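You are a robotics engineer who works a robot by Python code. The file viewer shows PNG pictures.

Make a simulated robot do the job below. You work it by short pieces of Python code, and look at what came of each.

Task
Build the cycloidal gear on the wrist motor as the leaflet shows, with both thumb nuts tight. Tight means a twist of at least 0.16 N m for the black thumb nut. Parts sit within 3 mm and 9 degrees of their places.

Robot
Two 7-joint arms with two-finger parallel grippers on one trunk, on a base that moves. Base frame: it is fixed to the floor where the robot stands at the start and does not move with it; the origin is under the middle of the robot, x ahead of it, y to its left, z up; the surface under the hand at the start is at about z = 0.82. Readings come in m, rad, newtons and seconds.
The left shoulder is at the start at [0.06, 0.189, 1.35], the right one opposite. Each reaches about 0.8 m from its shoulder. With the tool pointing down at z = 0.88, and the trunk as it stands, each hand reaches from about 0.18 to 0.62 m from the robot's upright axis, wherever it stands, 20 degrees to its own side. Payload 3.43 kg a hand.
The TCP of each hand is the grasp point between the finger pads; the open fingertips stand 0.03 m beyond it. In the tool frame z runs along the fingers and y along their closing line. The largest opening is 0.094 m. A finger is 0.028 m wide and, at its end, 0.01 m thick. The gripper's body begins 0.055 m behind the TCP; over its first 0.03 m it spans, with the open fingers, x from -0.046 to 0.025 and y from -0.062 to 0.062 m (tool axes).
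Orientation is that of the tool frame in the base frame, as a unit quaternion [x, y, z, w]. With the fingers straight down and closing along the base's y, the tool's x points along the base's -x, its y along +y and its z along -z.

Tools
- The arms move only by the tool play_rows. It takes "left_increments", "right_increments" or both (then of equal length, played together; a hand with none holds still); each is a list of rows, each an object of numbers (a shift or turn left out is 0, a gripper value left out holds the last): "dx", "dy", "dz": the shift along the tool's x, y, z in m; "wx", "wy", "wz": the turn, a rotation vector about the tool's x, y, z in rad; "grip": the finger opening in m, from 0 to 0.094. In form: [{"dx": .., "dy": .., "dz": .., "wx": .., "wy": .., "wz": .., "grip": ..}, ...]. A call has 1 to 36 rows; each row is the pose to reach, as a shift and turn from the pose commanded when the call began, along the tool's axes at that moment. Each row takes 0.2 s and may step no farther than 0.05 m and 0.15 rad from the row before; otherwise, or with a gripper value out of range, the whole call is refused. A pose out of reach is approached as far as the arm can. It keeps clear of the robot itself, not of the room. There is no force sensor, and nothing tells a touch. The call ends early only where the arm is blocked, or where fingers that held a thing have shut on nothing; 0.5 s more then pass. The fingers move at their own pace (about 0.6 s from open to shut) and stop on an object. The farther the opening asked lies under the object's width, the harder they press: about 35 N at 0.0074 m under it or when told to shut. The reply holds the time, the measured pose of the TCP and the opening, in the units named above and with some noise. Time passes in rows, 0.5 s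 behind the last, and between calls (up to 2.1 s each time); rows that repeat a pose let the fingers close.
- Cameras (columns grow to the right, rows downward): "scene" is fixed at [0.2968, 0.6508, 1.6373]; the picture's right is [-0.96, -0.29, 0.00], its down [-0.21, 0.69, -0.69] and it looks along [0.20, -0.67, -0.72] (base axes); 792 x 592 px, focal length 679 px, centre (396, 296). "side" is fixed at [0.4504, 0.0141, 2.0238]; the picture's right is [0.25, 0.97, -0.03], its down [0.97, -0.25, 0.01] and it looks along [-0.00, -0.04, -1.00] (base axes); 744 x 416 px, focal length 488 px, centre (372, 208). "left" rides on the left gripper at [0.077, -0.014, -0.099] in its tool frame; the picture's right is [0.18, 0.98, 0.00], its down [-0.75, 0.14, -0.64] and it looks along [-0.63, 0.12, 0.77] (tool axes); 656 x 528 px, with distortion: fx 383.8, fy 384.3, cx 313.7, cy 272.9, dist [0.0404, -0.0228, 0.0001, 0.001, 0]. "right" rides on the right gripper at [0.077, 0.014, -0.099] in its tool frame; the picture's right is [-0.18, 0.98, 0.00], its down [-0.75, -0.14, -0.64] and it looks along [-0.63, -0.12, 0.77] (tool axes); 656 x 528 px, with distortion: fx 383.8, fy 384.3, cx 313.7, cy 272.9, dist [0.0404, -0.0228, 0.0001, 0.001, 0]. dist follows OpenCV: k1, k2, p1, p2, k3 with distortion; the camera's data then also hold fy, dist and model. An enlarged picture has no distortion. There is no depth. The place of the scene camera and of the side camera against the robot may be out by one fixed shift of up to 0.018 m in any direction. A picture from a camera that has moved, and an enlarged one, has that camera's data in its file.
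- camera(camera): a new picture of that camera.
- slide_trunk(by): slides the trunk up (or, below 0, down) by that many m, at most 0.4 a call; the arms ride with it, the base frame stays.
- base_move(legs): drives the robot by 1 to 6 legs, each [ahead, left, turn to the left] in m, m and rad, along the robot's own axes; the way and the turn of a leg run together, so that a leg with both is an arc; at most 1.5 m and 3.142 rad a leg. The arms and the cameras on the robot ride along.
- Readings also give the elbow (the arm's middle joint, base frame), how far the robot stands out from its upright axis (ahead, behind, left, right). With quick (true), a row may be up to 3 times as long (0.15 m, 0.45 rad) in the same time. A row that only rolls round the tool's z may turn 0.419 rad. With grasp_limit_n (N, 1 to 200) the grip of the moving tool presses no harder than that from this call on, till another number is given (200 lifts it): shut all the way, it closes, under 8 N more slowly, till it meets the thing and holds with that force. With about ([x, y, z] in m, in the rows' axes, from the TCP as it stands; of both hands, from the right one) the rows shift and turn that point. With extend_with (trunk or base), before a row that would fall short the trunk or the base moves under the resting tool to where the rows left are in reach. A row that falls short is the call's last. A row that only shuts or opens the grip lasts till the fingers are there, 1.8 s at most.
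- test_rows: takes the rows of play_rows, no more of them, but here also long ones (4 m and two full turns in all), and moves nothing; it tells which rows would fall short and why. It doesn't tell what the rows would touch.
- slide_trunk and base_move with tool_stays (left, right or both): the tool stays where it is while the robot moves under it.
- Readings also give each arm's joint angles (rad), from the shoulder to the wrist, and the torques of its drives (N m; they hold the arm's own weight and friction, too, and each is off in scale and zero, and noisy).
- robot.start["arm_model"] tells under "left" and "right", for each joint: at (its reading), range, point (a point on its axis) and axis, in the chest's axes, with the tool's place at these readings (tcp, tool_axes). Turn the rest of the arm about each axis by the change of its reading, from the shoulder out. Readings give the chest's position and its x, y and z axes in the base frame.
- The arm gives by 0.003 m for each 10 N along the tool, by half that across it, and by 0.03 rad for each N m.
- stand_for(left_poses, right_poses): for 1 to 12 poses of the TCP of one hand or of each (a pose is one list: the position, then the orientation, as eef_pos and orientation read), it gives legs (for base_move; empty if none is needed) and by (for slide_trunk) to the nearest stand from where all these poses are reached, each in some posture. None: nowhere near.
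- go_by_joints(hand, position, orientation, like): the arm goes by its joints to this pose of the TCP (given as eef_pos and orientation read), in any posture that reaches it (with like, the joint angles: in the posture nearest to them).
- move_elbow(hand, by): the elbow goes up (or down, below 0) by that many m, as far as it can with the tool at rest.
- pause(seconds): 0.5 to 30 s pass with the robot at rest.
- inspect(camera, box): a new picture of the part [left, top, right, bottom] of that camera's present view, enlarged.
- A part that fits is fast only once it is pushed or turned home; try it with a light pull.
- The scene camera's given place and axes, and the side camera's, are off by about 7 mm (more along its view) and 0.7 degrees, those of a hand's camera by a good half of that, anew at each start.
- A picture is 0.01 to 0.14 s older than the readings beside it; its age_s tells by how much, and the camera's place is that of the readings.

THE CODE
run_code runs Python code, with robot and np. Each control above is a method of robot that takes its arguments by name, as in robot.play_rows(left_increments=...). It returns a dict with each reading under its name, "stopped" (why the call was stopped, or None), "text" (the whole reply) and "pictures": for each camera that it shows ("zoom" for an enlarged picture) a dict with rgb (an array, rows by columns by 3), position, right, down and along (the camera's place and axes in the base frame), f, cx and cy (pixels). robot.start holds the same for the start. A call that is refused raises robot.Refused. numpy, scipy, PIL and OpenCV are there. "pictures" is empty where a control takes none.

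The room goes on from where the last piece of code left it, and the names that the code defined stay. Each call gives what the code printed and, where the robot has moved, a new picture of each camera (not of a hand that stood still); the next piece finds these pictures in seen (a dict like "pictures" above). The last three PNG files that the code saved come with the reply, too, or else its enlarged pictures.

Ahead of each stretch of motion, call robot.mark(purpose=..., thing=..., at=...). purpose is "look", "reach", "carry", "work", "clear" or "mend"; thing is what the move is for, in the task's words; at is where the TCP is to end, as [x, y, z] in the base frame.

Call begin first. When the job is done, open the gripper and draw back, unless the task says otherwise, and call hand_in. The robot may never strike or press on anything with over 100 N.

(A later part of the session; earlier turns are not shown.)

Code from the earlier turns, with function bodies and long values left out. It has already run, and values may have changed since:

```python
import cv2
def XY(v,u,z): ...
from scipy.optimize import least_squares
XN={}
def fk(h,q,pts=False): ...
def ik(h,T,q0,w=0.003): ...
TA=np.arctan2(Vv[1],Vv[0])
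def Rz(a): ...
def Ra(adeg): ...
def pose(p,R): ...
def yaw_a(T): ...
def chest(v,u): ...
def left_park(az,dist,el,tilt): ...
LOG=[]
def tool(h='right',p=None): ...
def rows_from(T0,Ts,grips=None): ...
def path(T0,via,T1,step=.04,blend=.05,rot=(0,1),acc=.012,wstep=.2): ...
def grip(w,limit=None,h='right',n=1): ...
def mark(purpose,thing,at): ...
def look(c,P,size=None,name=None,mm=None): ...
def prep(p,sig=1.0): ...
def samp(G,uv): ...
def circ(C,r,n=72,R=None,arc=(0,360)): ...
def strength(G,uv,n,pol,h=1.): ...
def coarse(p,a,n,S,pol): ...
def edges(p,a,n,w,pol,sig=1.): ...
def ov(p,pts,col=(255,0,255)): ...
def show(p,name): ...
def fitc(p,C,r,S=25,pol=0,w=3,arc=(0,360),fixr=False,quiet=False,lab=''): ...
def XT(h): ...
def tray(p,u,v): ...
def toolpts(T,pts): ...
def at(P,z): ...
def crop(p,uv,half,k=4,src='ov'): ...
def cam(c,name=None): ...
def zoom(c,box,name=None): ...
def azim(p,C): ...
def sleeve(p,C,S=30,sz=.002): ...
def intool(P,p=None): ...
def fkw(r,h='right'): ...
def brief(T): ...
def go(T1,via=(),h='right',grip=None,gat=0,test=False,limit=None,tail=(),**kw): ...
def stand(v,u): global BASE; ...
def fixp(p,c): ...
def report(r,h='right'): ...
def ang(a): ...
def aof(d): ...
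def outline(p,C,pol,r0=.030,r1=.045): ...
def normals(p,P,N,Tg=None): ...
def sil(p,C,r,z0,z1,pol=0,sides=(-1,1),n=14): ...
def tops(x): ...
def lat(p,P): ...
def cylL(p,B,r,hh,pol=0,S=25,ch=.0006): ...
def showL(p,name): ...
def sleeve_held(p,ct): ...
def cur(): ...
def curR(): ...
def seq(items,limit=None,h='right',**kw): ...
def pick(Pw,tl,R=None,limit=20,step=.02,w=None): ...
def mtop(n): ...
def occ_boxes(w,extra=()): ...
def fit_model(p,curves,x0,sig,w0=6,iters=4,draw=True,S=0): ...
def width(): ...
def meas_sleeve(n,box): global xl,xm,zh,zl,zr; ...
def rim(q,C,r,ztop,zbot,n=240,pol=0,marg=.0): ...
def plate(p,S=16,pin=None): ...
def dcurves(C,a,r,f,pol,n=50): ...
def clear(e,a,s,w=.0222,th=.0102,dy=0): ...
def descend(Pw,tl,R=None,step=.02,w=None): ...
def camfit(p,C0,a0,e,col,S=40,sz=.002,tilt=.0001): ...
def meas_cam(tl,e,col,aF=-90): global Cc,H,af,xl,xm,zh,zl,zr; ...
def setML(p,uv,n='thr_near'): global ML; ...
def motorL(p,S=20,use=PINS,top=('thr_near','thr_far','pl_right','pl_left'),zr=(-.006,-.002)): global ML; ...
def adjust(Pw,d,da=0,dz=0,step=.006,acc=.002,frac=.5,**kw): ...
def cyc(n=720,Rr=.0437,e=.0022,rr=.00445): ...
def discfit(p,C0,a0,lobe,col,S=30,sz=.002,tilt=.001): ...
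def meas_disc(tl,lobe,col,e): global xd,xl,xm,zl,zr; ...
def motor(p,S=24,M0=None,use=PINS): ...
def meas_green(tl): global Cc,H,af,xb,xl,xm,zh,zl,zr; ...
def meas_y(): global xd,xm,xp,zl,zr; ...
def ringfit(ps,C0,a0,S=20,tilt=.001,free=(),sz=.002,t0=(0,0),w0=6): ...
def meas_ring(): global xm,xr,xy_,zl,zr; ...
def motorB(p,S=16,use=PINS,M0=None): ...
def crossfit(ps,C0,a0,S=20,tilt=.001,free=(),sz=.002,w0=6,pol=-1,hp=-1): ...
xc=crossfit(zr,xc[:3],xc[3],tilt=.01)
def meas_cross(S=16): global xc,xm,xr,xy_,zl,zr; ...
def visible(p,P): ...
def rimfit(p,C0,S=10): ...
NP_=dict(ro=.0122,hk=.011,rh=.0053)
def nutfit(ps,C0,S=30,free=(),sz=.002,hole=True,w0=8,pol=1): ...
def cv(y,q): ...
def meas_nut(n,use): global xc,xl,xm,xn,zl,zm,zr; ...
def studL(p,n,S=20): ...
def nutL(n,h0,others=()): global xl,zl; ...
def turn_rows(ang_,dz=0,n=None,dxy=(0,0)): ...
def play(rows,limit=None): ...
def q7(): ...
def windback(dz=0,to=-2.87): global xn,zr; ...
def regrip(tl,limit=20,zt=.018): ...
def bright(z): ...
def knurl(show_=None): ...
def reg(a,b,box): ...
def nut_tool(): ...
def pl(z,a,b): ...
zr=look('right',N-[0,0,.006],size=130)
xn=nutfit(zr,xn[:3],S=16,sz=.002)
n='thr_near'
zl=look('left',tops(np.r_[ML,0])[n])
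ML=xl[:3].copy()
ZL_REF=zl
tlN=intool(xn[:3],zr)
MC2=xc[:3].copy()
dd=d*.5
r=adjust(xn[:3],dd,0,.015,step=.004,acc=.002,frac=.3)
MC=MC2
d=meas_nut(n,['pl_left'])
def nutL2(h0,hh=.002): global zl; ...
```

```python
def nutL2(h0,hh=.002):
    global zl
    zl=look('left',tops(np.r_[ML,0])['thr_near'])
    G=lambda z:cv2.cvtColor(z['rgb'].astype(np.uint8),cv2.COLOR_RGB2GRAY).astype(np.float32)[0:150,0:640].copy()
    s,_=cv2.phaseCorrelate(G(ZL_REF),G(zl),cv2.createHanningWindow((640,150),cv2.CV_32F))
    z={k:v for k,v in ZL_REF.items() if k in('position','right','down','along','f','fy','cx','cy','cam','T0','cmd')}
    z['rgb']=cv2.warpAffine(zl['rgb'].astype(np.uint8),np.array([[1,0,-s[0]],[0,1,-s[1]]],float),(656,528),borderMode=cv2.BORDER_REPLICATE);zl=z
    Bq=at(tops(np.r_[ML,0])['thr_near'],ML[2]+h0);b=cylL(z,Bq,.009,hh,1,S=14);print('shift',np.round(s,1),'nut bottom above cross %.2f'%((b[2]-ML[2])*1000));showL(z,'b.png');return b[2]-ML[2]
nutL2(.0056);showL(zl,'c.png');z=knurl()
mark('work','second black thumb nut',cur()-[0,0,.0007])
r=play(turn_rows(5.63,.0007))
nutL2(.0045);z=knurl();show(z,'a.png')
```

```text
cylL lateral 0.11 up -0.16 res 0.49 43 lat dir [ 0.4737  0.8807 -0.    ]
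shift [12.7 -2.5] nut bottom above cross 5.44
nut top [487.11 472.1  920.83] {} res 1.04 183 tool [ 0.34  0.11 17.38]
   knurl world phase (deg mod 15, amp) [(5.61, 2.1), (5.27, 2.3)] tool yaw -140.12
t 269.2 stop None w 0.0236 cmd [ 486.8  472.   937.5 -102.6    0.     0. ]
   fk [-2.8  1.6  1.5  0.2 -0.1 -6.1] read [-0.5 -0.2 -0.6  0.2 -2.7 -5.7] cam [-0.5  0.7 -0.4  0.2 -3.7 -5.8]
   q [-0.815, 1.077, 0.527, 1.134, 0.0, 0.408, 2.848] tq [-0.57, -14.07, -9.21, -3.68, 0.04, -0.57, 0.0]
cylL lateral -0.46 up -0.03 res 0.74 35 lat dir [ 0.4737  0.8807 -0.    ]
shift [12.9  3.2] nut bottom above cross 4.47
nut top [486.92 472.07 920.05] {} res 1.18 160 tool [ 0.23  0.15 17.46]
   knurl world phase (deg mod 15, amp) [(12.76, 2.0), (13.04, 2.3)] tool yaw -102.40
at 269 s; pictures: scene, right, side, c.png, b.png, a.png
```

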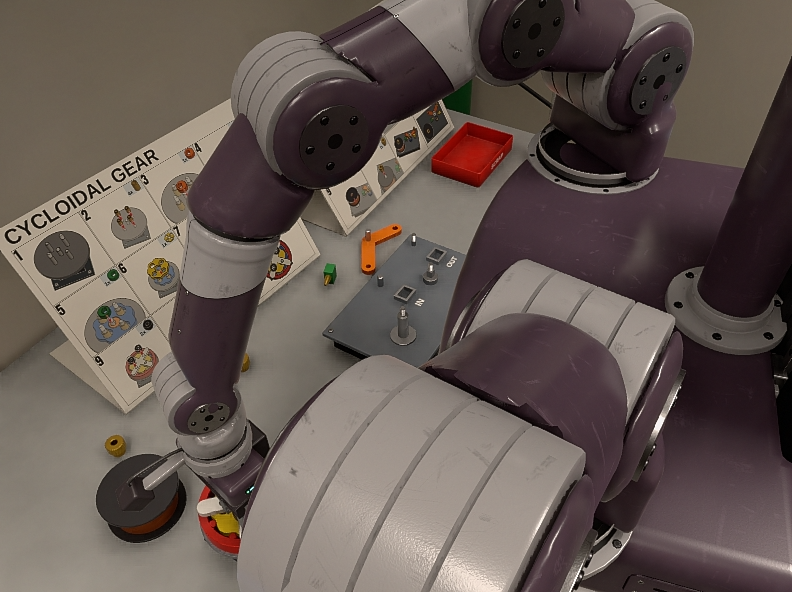

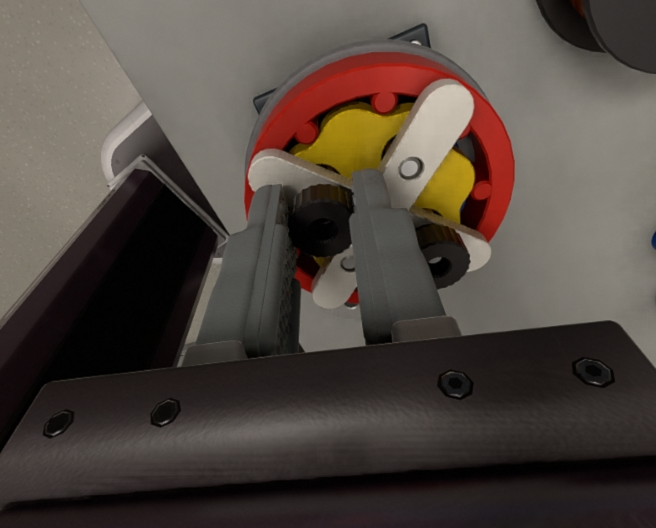

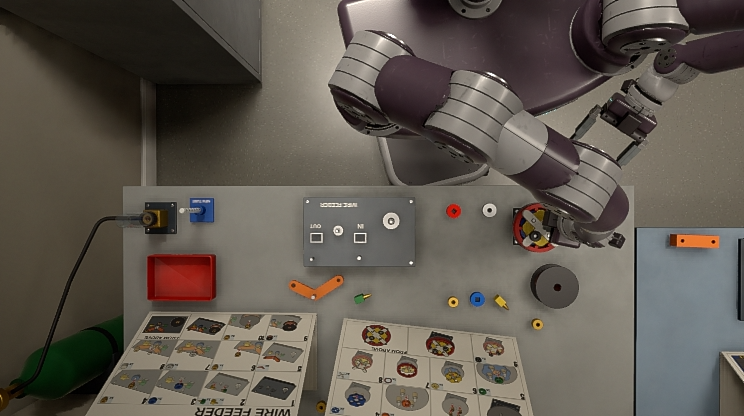

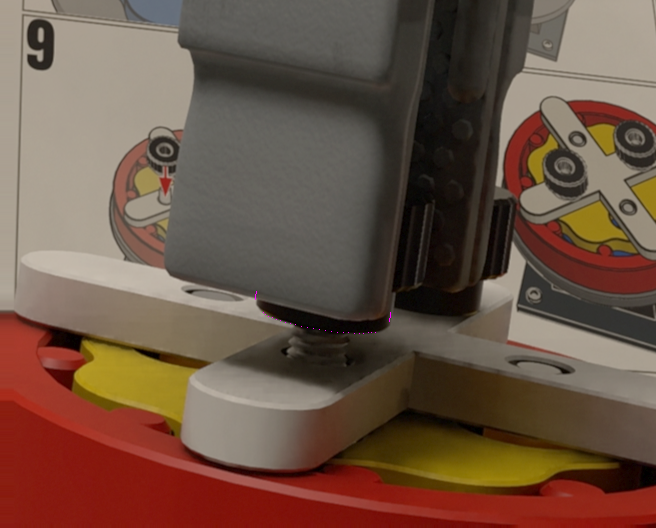

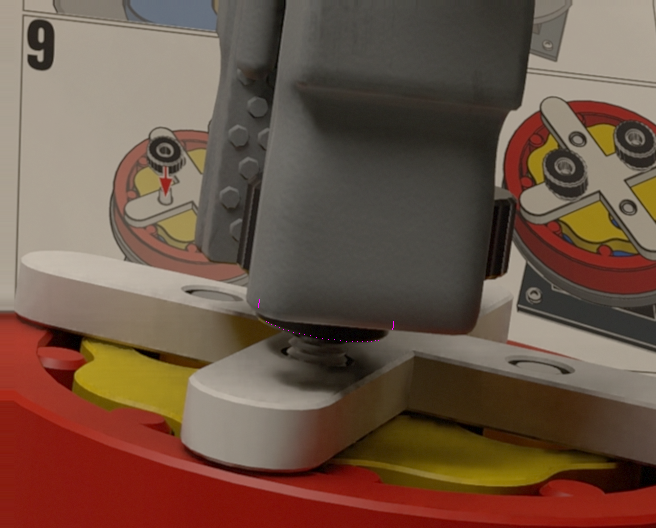

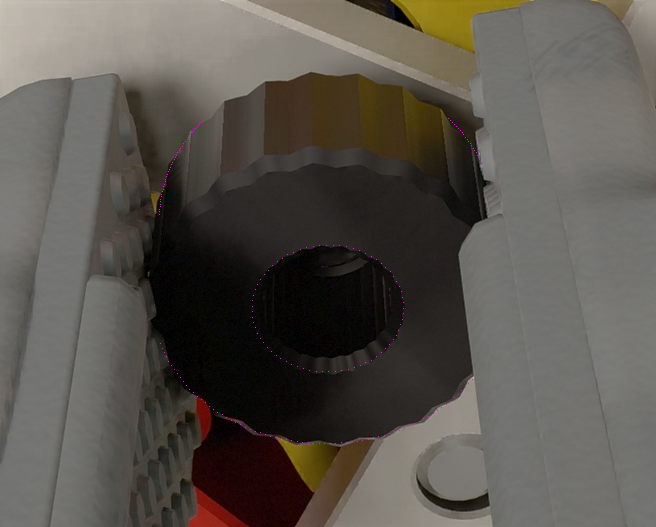

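```python
mark('work','second black thumb nut',cur())
tl=windback(-.0010);print(tl);nutL2(.0044);showL(zl,'c.png')
r=regrip(tl)
assert width()>.02
r=play(turn_rows(min(5.72,2.86-q7()),.0012));nutL2(.0033);z=knurl();show(z,'a.png')
```

```text
t 272.9 stop None w 0.0325 cmd [ 486.8  472.   938.5 -135.     0.     0. ]
   fk [-3.4  3.  -0.3  0.1  2.7 -6.6] read [ 0.   2.1 -2.   0.1  1.2 -6.2] cam [-0.6  1.2 -1.5  0.1  1.2 -6.4]
   q [-0.817, 1.072, 0.532, 1.133, -0.007, 0.407, -2.859] tq [0.16, -15.21, -8.82, -2.72, 0.07, -0.06, -0.03]
nut top [486.33 470.78 920.82] {} res 1.09 225 tool [-1.1   0.44 17.7 ]
[-0.0011  0.0004  0.0177]
cylL lateral 0.20 up -0.08 res 0.20 35 lat dir [ 0.4737  0.8807 -0.    ]
shift [ 8.1 -1.8] nut bottom above cross 4.32
t 274.2 stop None w 0.0238 cmd [ 486.3  471.2  938.8 -135.     0.     0. ]
   fk [-2.7  1.5 -0.6  0.1 -0.  -1.3] read [-1.5  0.8 -1.   0.1 -1.   1.7] cam [ 0.9  1.7 -1.2  0.  -1.2  0.8]
   q [-0.815, 1.066, 0.539, 1.14, 0.005, 0.396, -2.873] tq [-0.78, -14.45, -9.02, -2.99, 0.12, -0.21, -0.1]
t 277.4 stop None w 0.0237 cmd [ 486.3  471.2  937.6 -102.7    0.     0. ]
   fk [-2.5  1.4 -0.9  0.1  1.8 -1.6] read [-0.5  0.7 -0.4  0.1  0.   0. ] cam [ 0.4  0.2 -1.3  0.   1.9  0.1]
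   q [-0.813, 1.066, 0.545, 1.136, 0.002, 0.393, 2.848] tq [0.58, -15.1, -8.08, -3.09, -0.24, 0.4, 0.02]
cylL lateral -0.28 up 0.00 res 0.60 33 lat dir [ 0.4737  0.8807 -0.    ]
shift [ 7.8 -1.9] nut bottom above cross 3.30
nut top [486.53 471.28 919.73] {} res 1.05 156 tool [ 0.16  0.14 17.83]
   knurl world phase (deg mod 15, amp) [(14.05, 2.2), (14.72, 2.3)] tool yaw -102.64
at 277 s; pictures: scene, side, c.png, b.png, a.png
```

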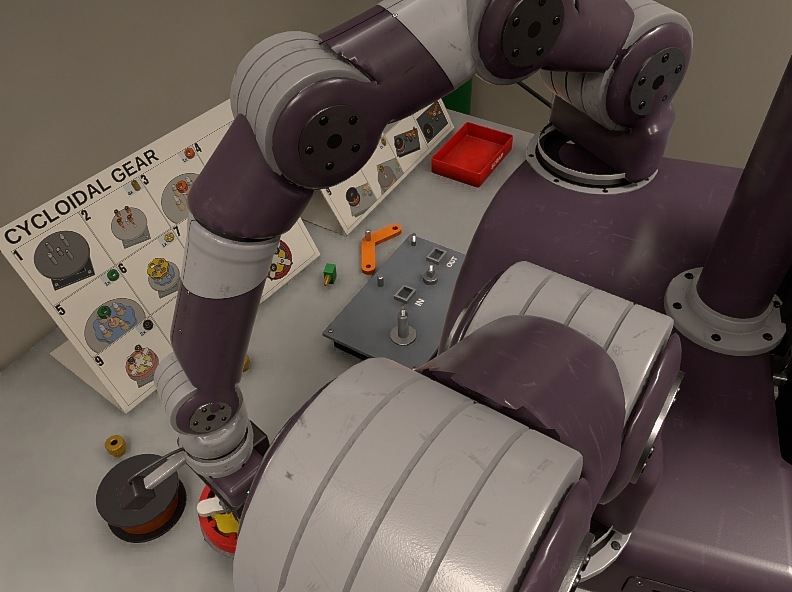

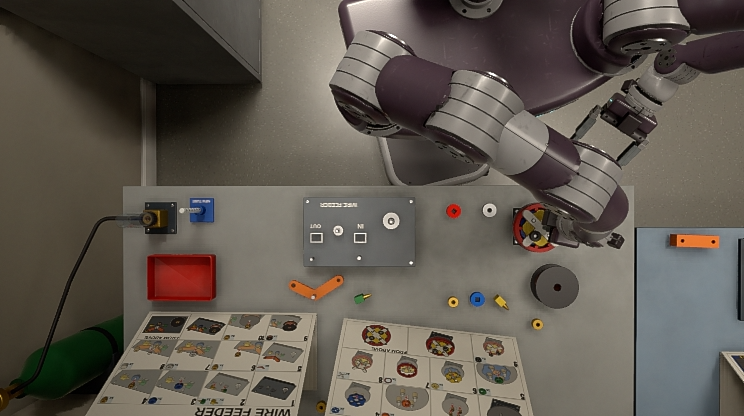

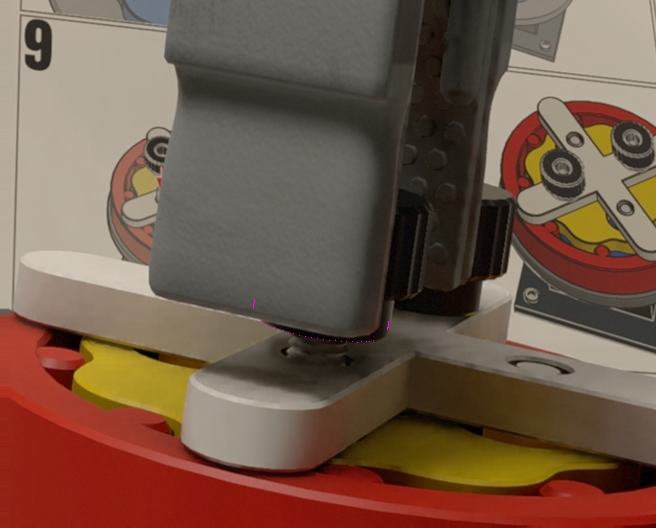

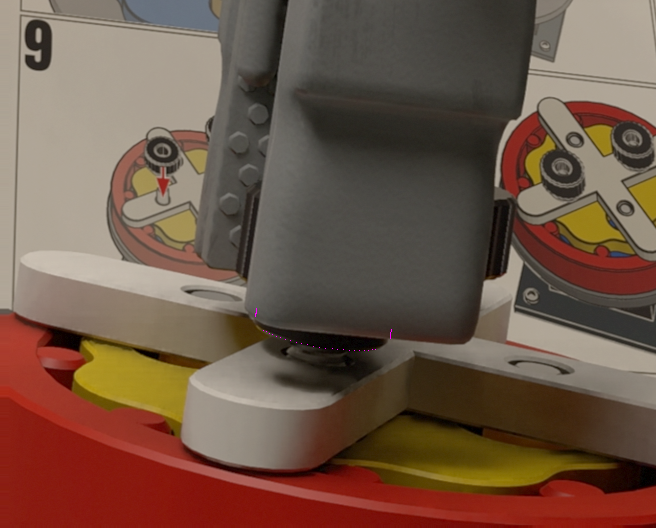

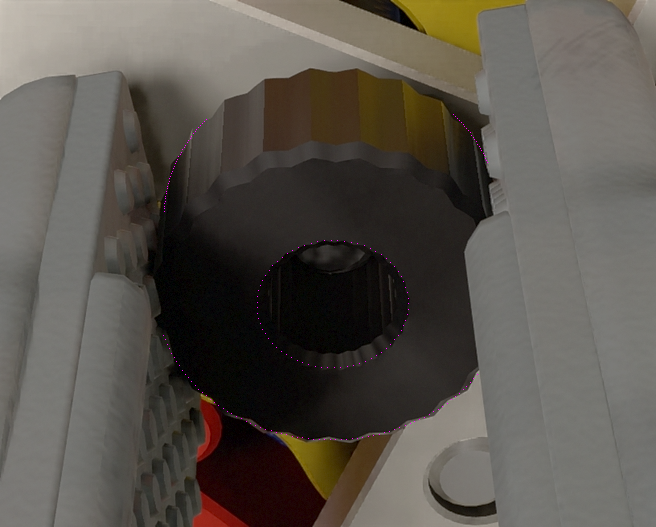

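```python
mark('work','second black thumb nut',cur()-[0,0,.0024])
for h0,fn in ((.0021,'c.png'),(.001,'b.png')):
    tl=windback();print(tl)
    r=regrip(tl)
    assert width()>.02
    r=play(turn_rows(min(5.72,2.86-q7()),.0012));nutL2(h0);showL(zl,fn);z=knurl()
    assert not r['stopped']
show(z,'a.png')
```

```text
t 281.2 stop None w 0.0326 cmd [ 486.3  471.2  937.6 -135.1    0.     0. ]
   fk [-2.2  1.6 -1.3  0.1  3.2 -5.6] read [-0.2  1.1 -0.5 -0.1  1.2 -6.2] cam [ 0.2  1.6 -1.1 -0.1  1.5 -2.8]
   q [-0.815, 1.073, 0.536, 1.136, -0.007, 0.398, -2.859] tq [0.64, -14.69, -8.35, -3.04, -0.08, 0.05, -0.09]
nut top [486.53 470.81 919.97] {} res 1.10 216 tool [-0.09  0.31 17.58]
[-0.0001  0.0003  0.0176]
t 282.2 stop None w 0.0235 cmd [ 486.3  471.2  937.6 -135.1    0.     0. ]
   fk [-3.3  2.3 -1.   0.2 -0.1 -3.4] read [-0.1  1.1 -0.4  0.2 -3.5 -2. ] cam [ 0.5  1.4 -0.8  0.2 -2.9 -1.9]
   q [-0.815, 1.075, 0.534, 1.133, 0.002, 0.401, -2.869] tq [-0.78, -14.21, -8.53, -3.07, -0.03, -0.04, 0.0]
t 285.4 stop None w 0.0235 cmd [ 486.3  471.2  936.4 -102.8    0.     0. ]
   fk [-2.2  2.2 -1.8  0.1 -0.6  0.5] read [ 0.   1.5 -1.  -0.1 -2.8 -0. ] cam [ 0.6  0.9 -0.9  0.1 -3.3  2.7]
   q [-0.813, 1.07, 0.545, 1.131, 0.009, 0.393, 2.843] tq [-0.96, -15.0, -7.6, -2.13, 0.01, 0.46, 0.04]
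cylL lateral -1.11 up -1.58 res 0.82 33 lat dir [ 0.4737  0.8807 -0.    ]
shift [ 6.2 -1.9] nut bottom above cross 0.52
nut top [486.31 470.83 918.55] {} res 1.05 157 tool [-0.35  0.1  17.8 ]
   knurl world phase (deg mod 15, amp) [(0.06, 2.1), (0.46, 2.2)] tool yaw -102.72
t 289.0 stop None w 0.0328 cmd [ 486.3  471.2  936.4 -135.5    0.     0. ]
   fk [-2.8  3.9 -0.1  0.2  2.6 -5.3] read [-0.6  1.8 -1.3  0.2  0.2 -4.5] cam [ 0.2  1.9 -1.3  0.1  1.2 -3.6]
   q [-0.817, 1.073, 0.545, 1.124, -0.005, 0.401, -2.854] tq [0.53, -15.16, -8.61, -2.95, 0.1, 0.1, -0.14]
nut top [487.08 470.35 918.88] {} res 1.02 223 tool [-0.01  1.03 17.48]
[-0.      0.001   0.0175]
t 290.1 stop None w 0.0237 cmd [ 486.8  470.6  936.8 -135.5    0.     0. ]
   fk [-2.3  3.7 -0.5  0.1 -0.1 -6.3] read [-0.4  1.9 -1.7  0.1 -2.5 -3.7] cam [ 0.2  1.1 -1.2  0.  -0.1 -4.3]
   q [-0.813, 1.073, 0.545, 1.124, 0.0, 0.403, -2.861] tq [0.51, -15.56, -8.36, -3.01, -0.18, 0.17, -0.1]
t 293.4 stop None w 0.0237 cmd [ 486.8  470.6  935.6 -103.2    0.     0. ]
   fk [-3.8  1.4 -1.3 -0.4  3.6  1.8] read [-1.5  0.7 -2.8 -0.5 -0.   2.8] cam [ 0.6  1.5 -2.2 -0.6  0.1  3.2]
   q [-0.813, 1.072, 0.548, 1.129, 0.003, 0.387, 2.864] tq [1.76, -15.51, -7.92, -2.92, -0.44, 0.5, -0.12]
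cylL lateral -1.04 up -1.02 res 0.77 27 lat dir [ 0.4737  0.8807 -0.    ]
shift [ 7.1 -1.1] nut bottom above cross -0.02
nut top [487.   470.65 918.25] {} res 1.11 166 tool [ 0.    0.12 17.32]
   knurl world phase (deg mod 15, amp) [(0.74, 2.3), (1.12, 2.3)] tool yaw -103.67
at 293 s; pictures: scene, side, c.png, b.png, a.png
```

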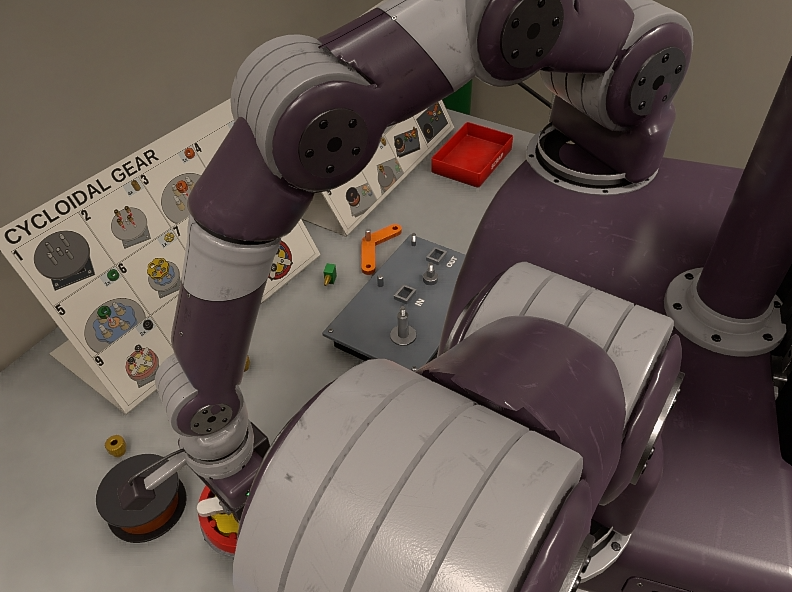

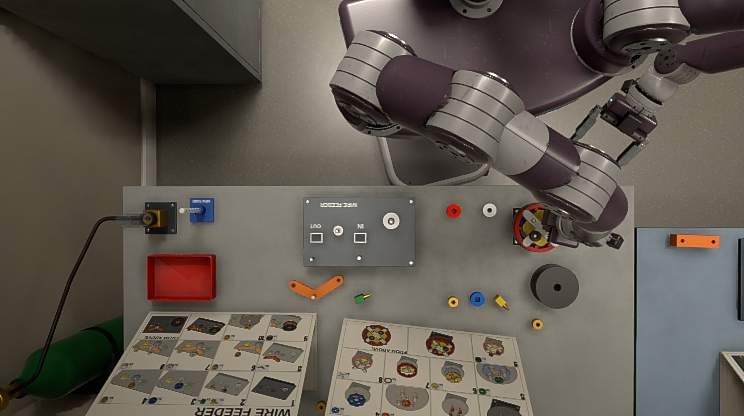

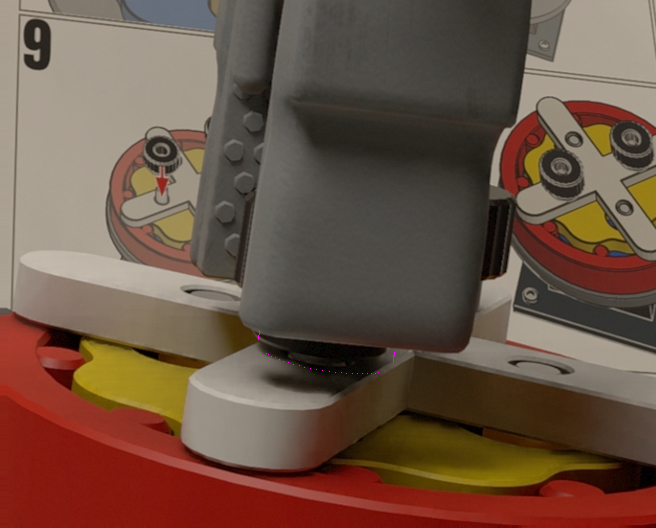

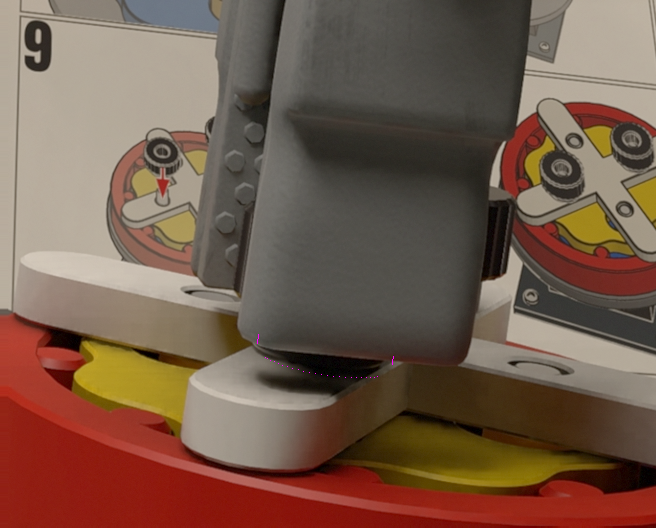

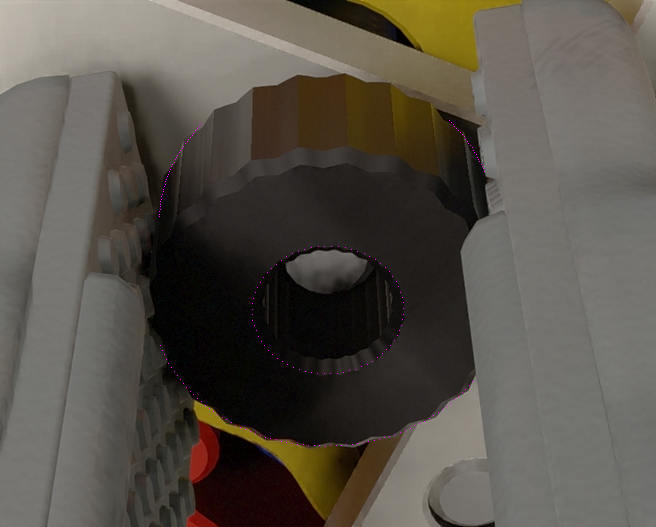

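```python
mark('work','second black thumb nut',cur()-[0,0,.0008])
tl=windback();print(tl)
r=regrip(tl,limit=200,zt=.0175);z=knurl()
assert .02<width()<.025
r=play(turn_rows(4.85,.0008));z=knurl();show(z,'a.png')
zl=look('left',tops(np.r_[ML,0])['thr_near']);showL(zl,'b.png')
print([robot.camera(camera='right').get('right_joint torques',[None])[-1] for _ in range(5)])
```

```text
t 297.0 stop None w 0.0327 cmd [ 486.8  470.6  935.6 -134.7    0.     0. ]
   fk [-4.   1.7  0.   0.2  1.2 -9.2] read [-1.2  0.3 -1.2  0.1  1.2 -6.2] cam [ 1.1  1.2 -0.6  0.1  0.9 -7.2]
   q [-0.817, 1.075, 0.545, 1.122, -0.007, 0.405, -2.866] tq [0.18, -16.52, -8.67, -2.65, 0.12, 0.06, 0.03]
nut top [486.79 470.21 917.05] {} res 1.09 213 tool [-0.25  0.13 18.53]
[-0.0003  0.0001  0.0185]
t 297.7 stop None w 0.0237 cmd [ 486.7  470.5  934.7 -134.7    0.     0. ]
   fk [-2.9  2.5  0.5  0.   0.3  0.2] read [-0.9  2.4 -1.8 -0.1 -2.7  0.7] cam [ 1.3  1.8 -0.4  0.  -3.2  0.1]
   q [-0.813, 1.073, 0.548, 1.124, 0.007, 0.394, -2.88] tq [-0.13, -14.01, -7.1, -1.98, -0.07, 0.54, 0.03]
nut top [486.88 470.55 917.39] {} res 1.17 174 tool [ 0.18  0.07 17.36]
   knurl world phase (deg mod 15, amp) [(1.04, 2.0), (0.98, 2.3)] tool yaw -134.72
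t 300.5 stop None w 0.0238 cmd [486.7 470.5 933.9 -52.6   0.    0. ]
   fk [-3.1  1.5  0.7  0.8 -1.   2.1] read [-0.7  2.1 -1.5  0.7 -1.2  2.5] cam [ 0.4  1.1 -0.2  0.8 -3.2  3.8]
   q [-0.812, 1.072, 0.55, 1.127, 0.012, 0.389, 1.951] tq [0.11, -13.96, -7.73, -2.19, 0.59, 0.74, 0.39]
nut top [486.37 471.17 916.72] {} res 1.06 187 tool [ 0.71  0.15 17.23]
   knurl world phase (deg mod 15, amp) [(5.11, 2.1), (5.01, 2.5)] tool yaw -51.80
[None, None, None, None, None]
at 301 s; pictures: scene, right, side, a.png, b.png
```

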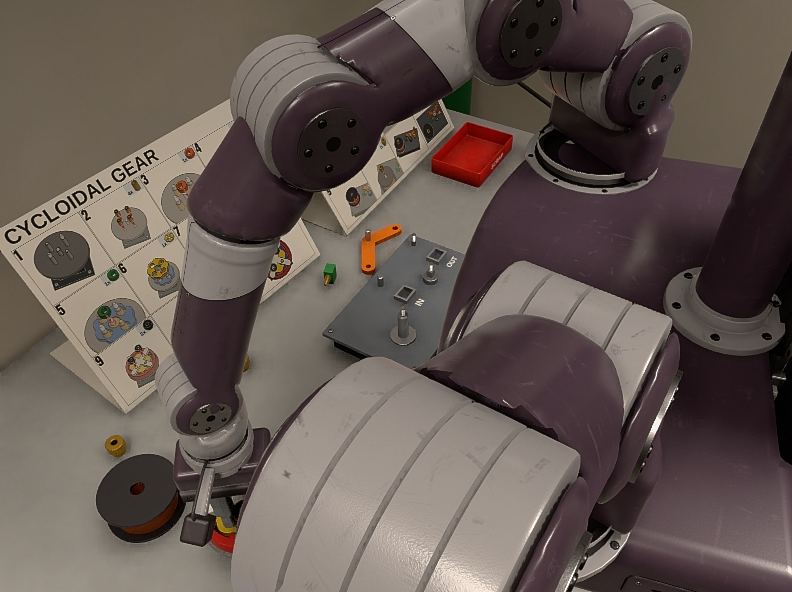

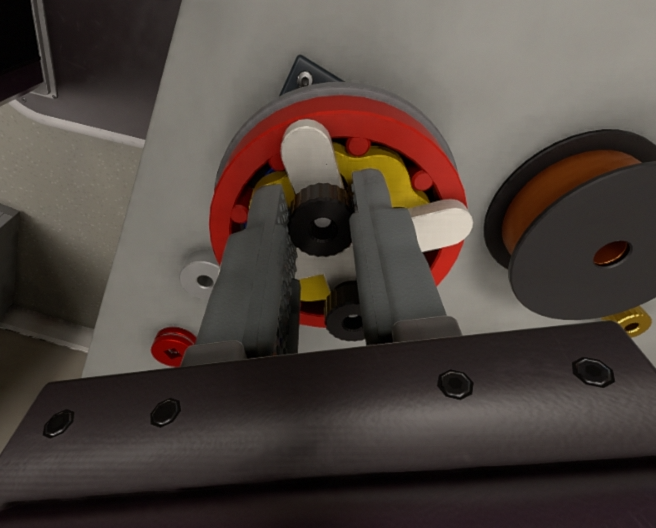

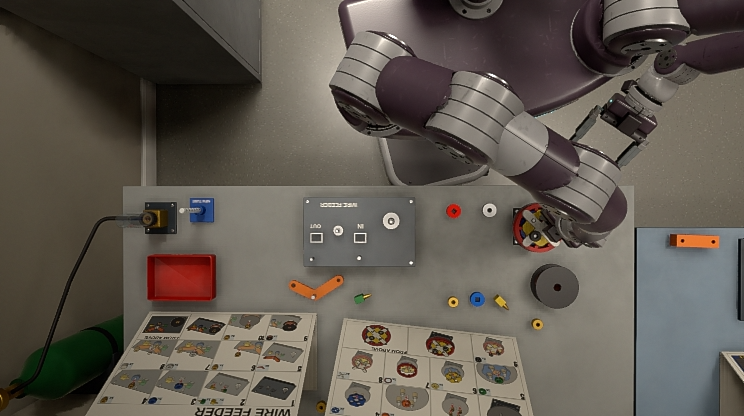

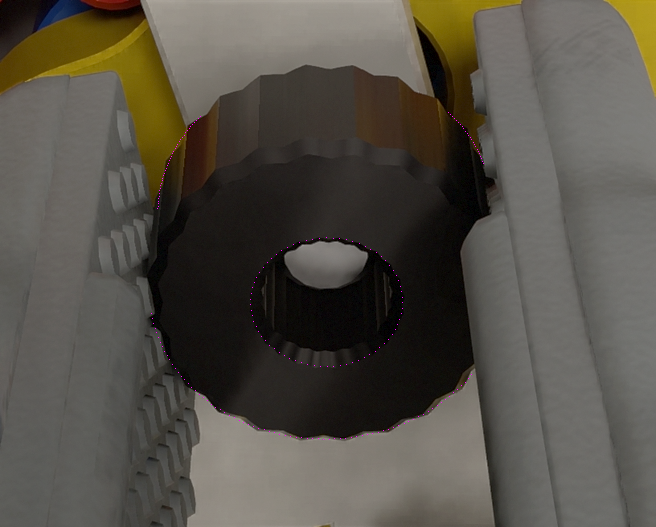

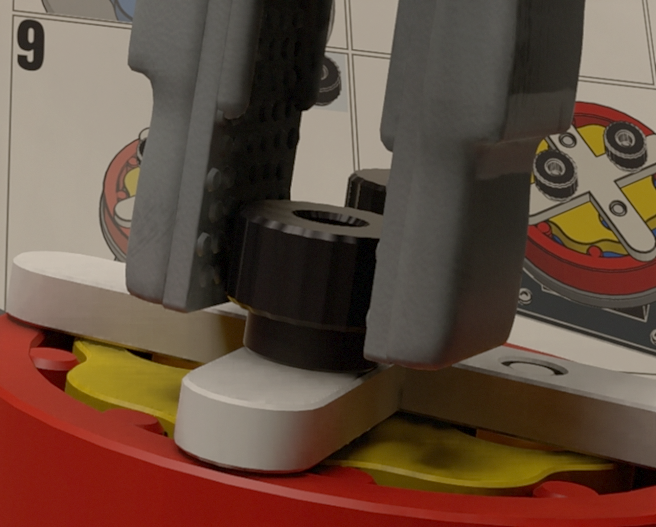

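```python
Pe=XY(.48,.22,1.07)
T=pose(Pe,curR());kw=dict(via=[at(cur(),1.07)],blend=.05)
t=go(T,test=True,**kw);print(t);assert t.startswith('every')
mark('clear','second black thumb nut',Pe)
r=grip(.038);z=knurl()
assert width()>.033
r=go(T,grip=.06,gat=.5,**kw)
zl=look('left',ML,size=170);showL(zl,'a.png')
zt=look('side',MC,size=124,name='b.png')
zs=zoom('scene',[170,215,330,335],'c.png')
```

```text
every row is in reach
t 301.1 stop None w 0.0382 cmd [486.7 470.5 933.9 -52.6   0.    0. ]
   fk [-3.9  0.3  0.7 -0.1 -1.6  0.7] read [-2.   0.7 -0.8 -0.2 -3.8  1.3] cam [-0.5  0.5 -0.4 -0.1 -2.6  1.7]
   q [-0.812, 1.072, 0.55, 1.129, 0.012, 0.389, 1.967] tq [-0.39, -14.6, -8.69, -3.57, 0.08, 0.12, 0.0]
nut top [487.66 470.36 915.2 ] {} res 1.25 108 tool [-0.69  0.69 18.75]
   knurl world phase (deg mod 15, amp) [(10.8, 2.0), (0.27, 2.2)] tool yaw -52.72
t 304.3 stop None w 0.0603 cmd [ 480.   220.  1070.   -52.6    0.     0. ]
   fk [-4.6  2.2  0.6 -0.2 -0.8 -4.9] read [-2.8  1.9  0.3 -0.2 -1.3 -3.8] cam [-1.   2.  -0.5 -0.2 -2.5 -4.1]
   q [-0.316, 0.222, 0.85, 2.012, -0.016, 0.061, 1.499] tq [0.0, -8.63, -6.8, -1.65, -0.06, 0.16, 0.03]
at 304 s; pictures: scene, right, side, a.png, b.png, c.png
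```

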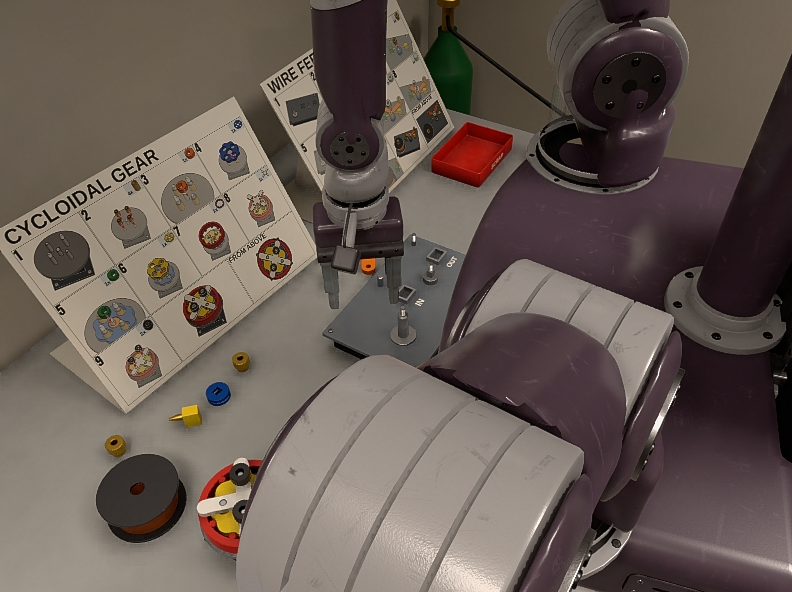

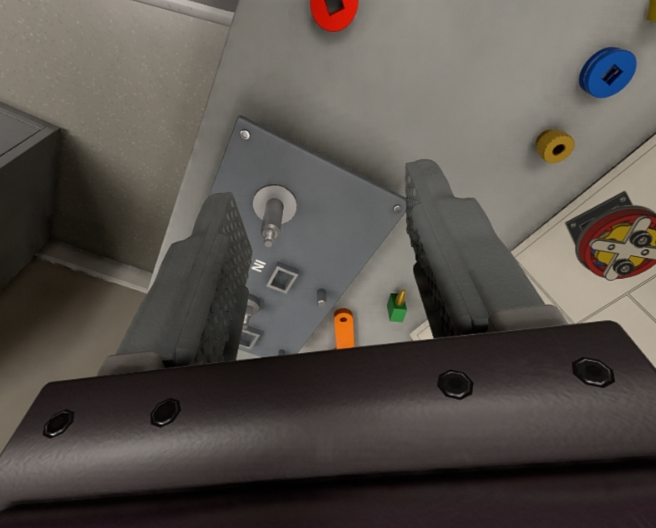

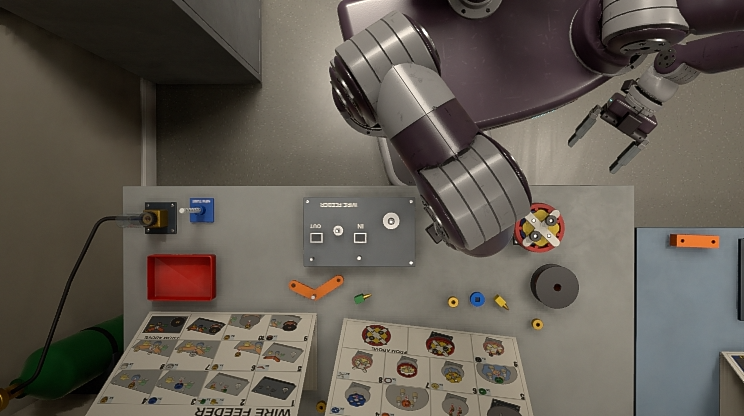

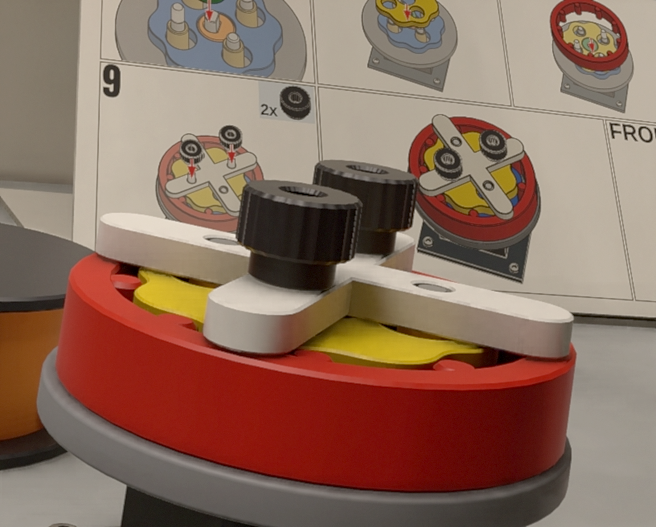

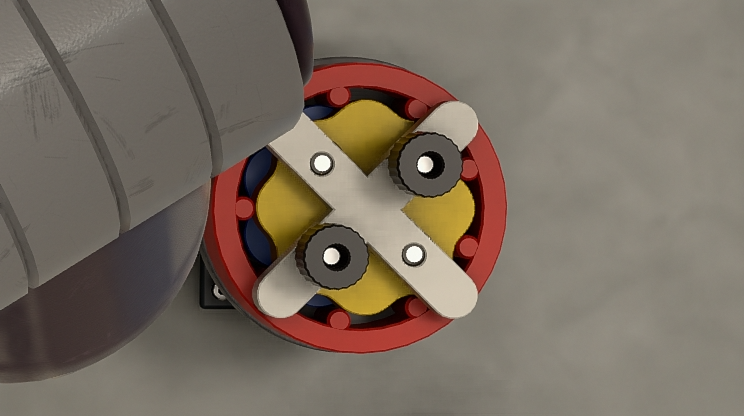

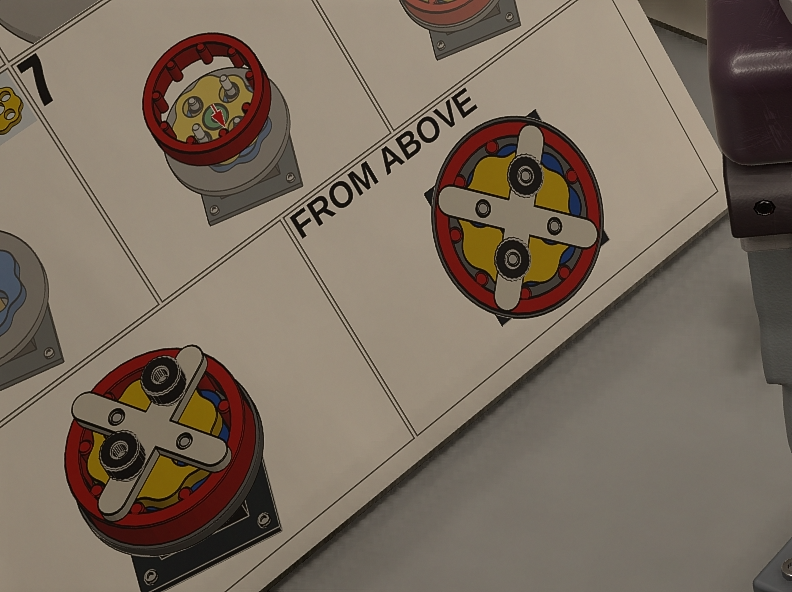

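```python
from PIL import Image
S0=robot.start['pictures']
Image.fromarray(np.vstack([S0['side']['rgb'],cam('side')['rgb']]).astype(np.uint8)).save('a.png')
Image.fromarray(np.hstack([S0['scene']['rgb'],cam('scene')['rgb']]).astype(np.uint8)).save('b.png')
z2=look('left',tops(np.r_[ML,0])['thr_near'])
g=lambda z:(255*(z['rgb'][:520][::-1,::-1][130:400,200:540]/255.)**.55).astype(np.uint8)
Image.fromarray(np.hstack([g(ZL_REF),g(z2)])).resize((1360,540),Image.LANCZOS).save('c.png')
```

```text
at 304 s; pictures: a.png, b.png, c.png
```

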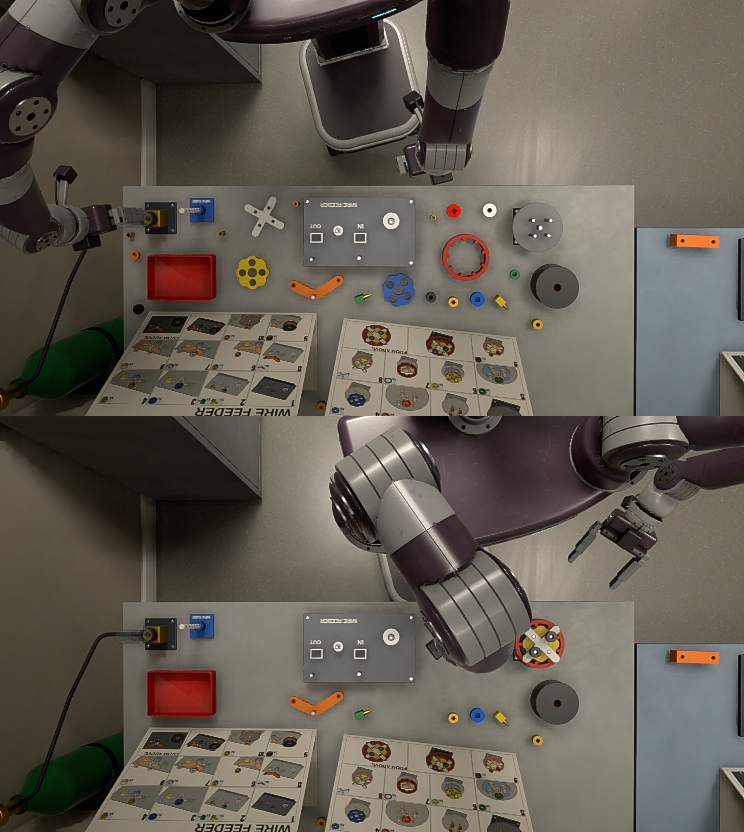

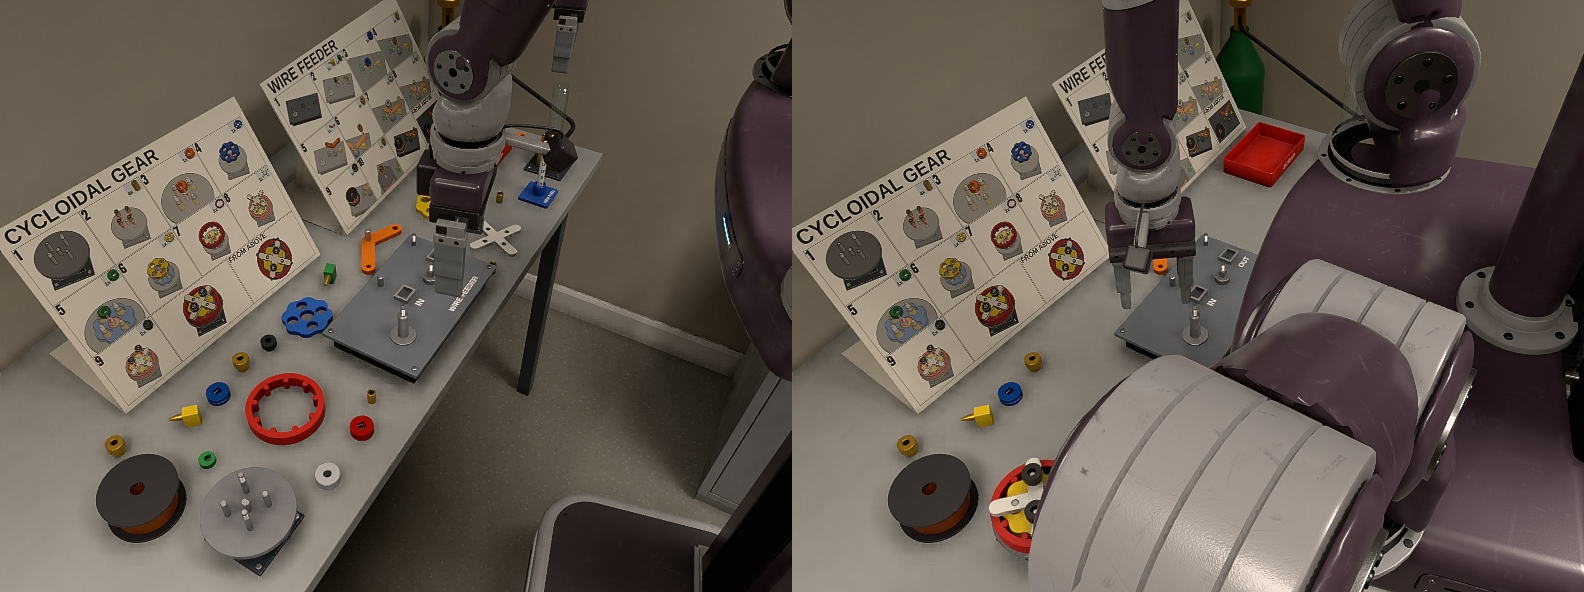

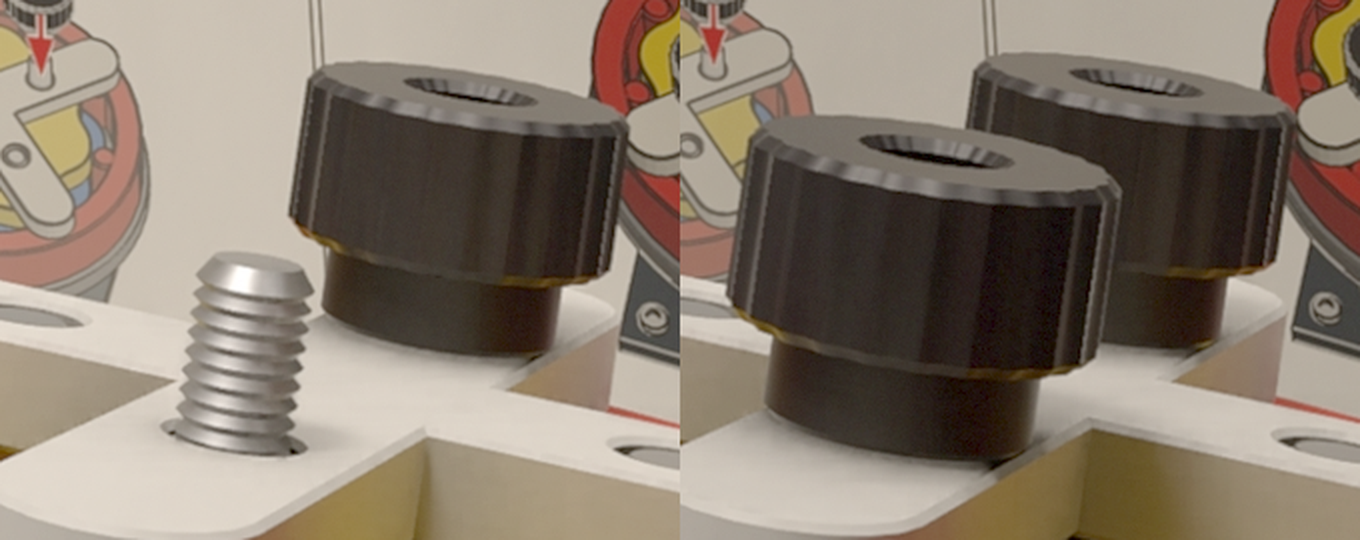

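```python
zz={k:v for k,v in z.items() if k in('rgb','position','right','down','along','f','fy','cx','cy','cam','T0','cmd','occ')}
x=nutfit(zz,toolpts(zz['cmd'],tlN),sz=.002,S=40,w0=8);x=nutfit(zz,x[:3],sz=.002,S=10,w0=6);az=azim(zz,x[:3])
for C,arc in((x[:3]-[0,0,.0008],(az-52.5,az+52.5)),(x[:3]-[0,0,NP_['hk']],(az+135,az+225))):
    n_=int(arc[1]-arc[0])*2;P,N_=circ(C,NP_['ro'],n_,arc=arc);a,nn=normals(zz,P,N_);e,ok,m=edges(zz,a,nn,9,0);o=np.sum((e-a)*nn,1);th=np.linspace(arc[0],arc[1],n_,endpoint=False)-np.degrees(TA);ok&=visible(zz,P)
    s=np.linspace(-1,1,n_);A=np.c_[np.cos(np.radians(24*th)),np.sin(np.radians(24*th)),s*0+1,s,s*s][ok]
    c=least_squares(lambda c:A@c-o[ok],np.zeros(5),loss='cauchy',f_scale=.7).x;print(np.degrees(np.arctan2(c[1],c[0]))/24%15,np.hypot(c[0],c[1]))
show(zz,'a.png')
```

```text
nut top [487.33 472.37 916.71] {} res 1.01 229 tool [ 1.11  1.64 17.24]
nut top [487.31 472.38 916.74] {} res 1.05 224 tool [ 1.13  1.64 17.21]
5.586620557036956 2.2459177337722207
5.548315777193561 2.466157086561401
at 304 s; pictures: a.png
```

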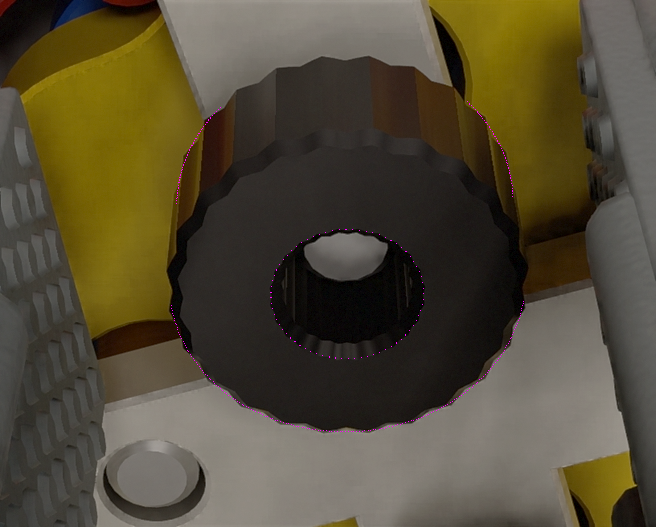

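Request:
hand_in()

```text
Handed in.
```

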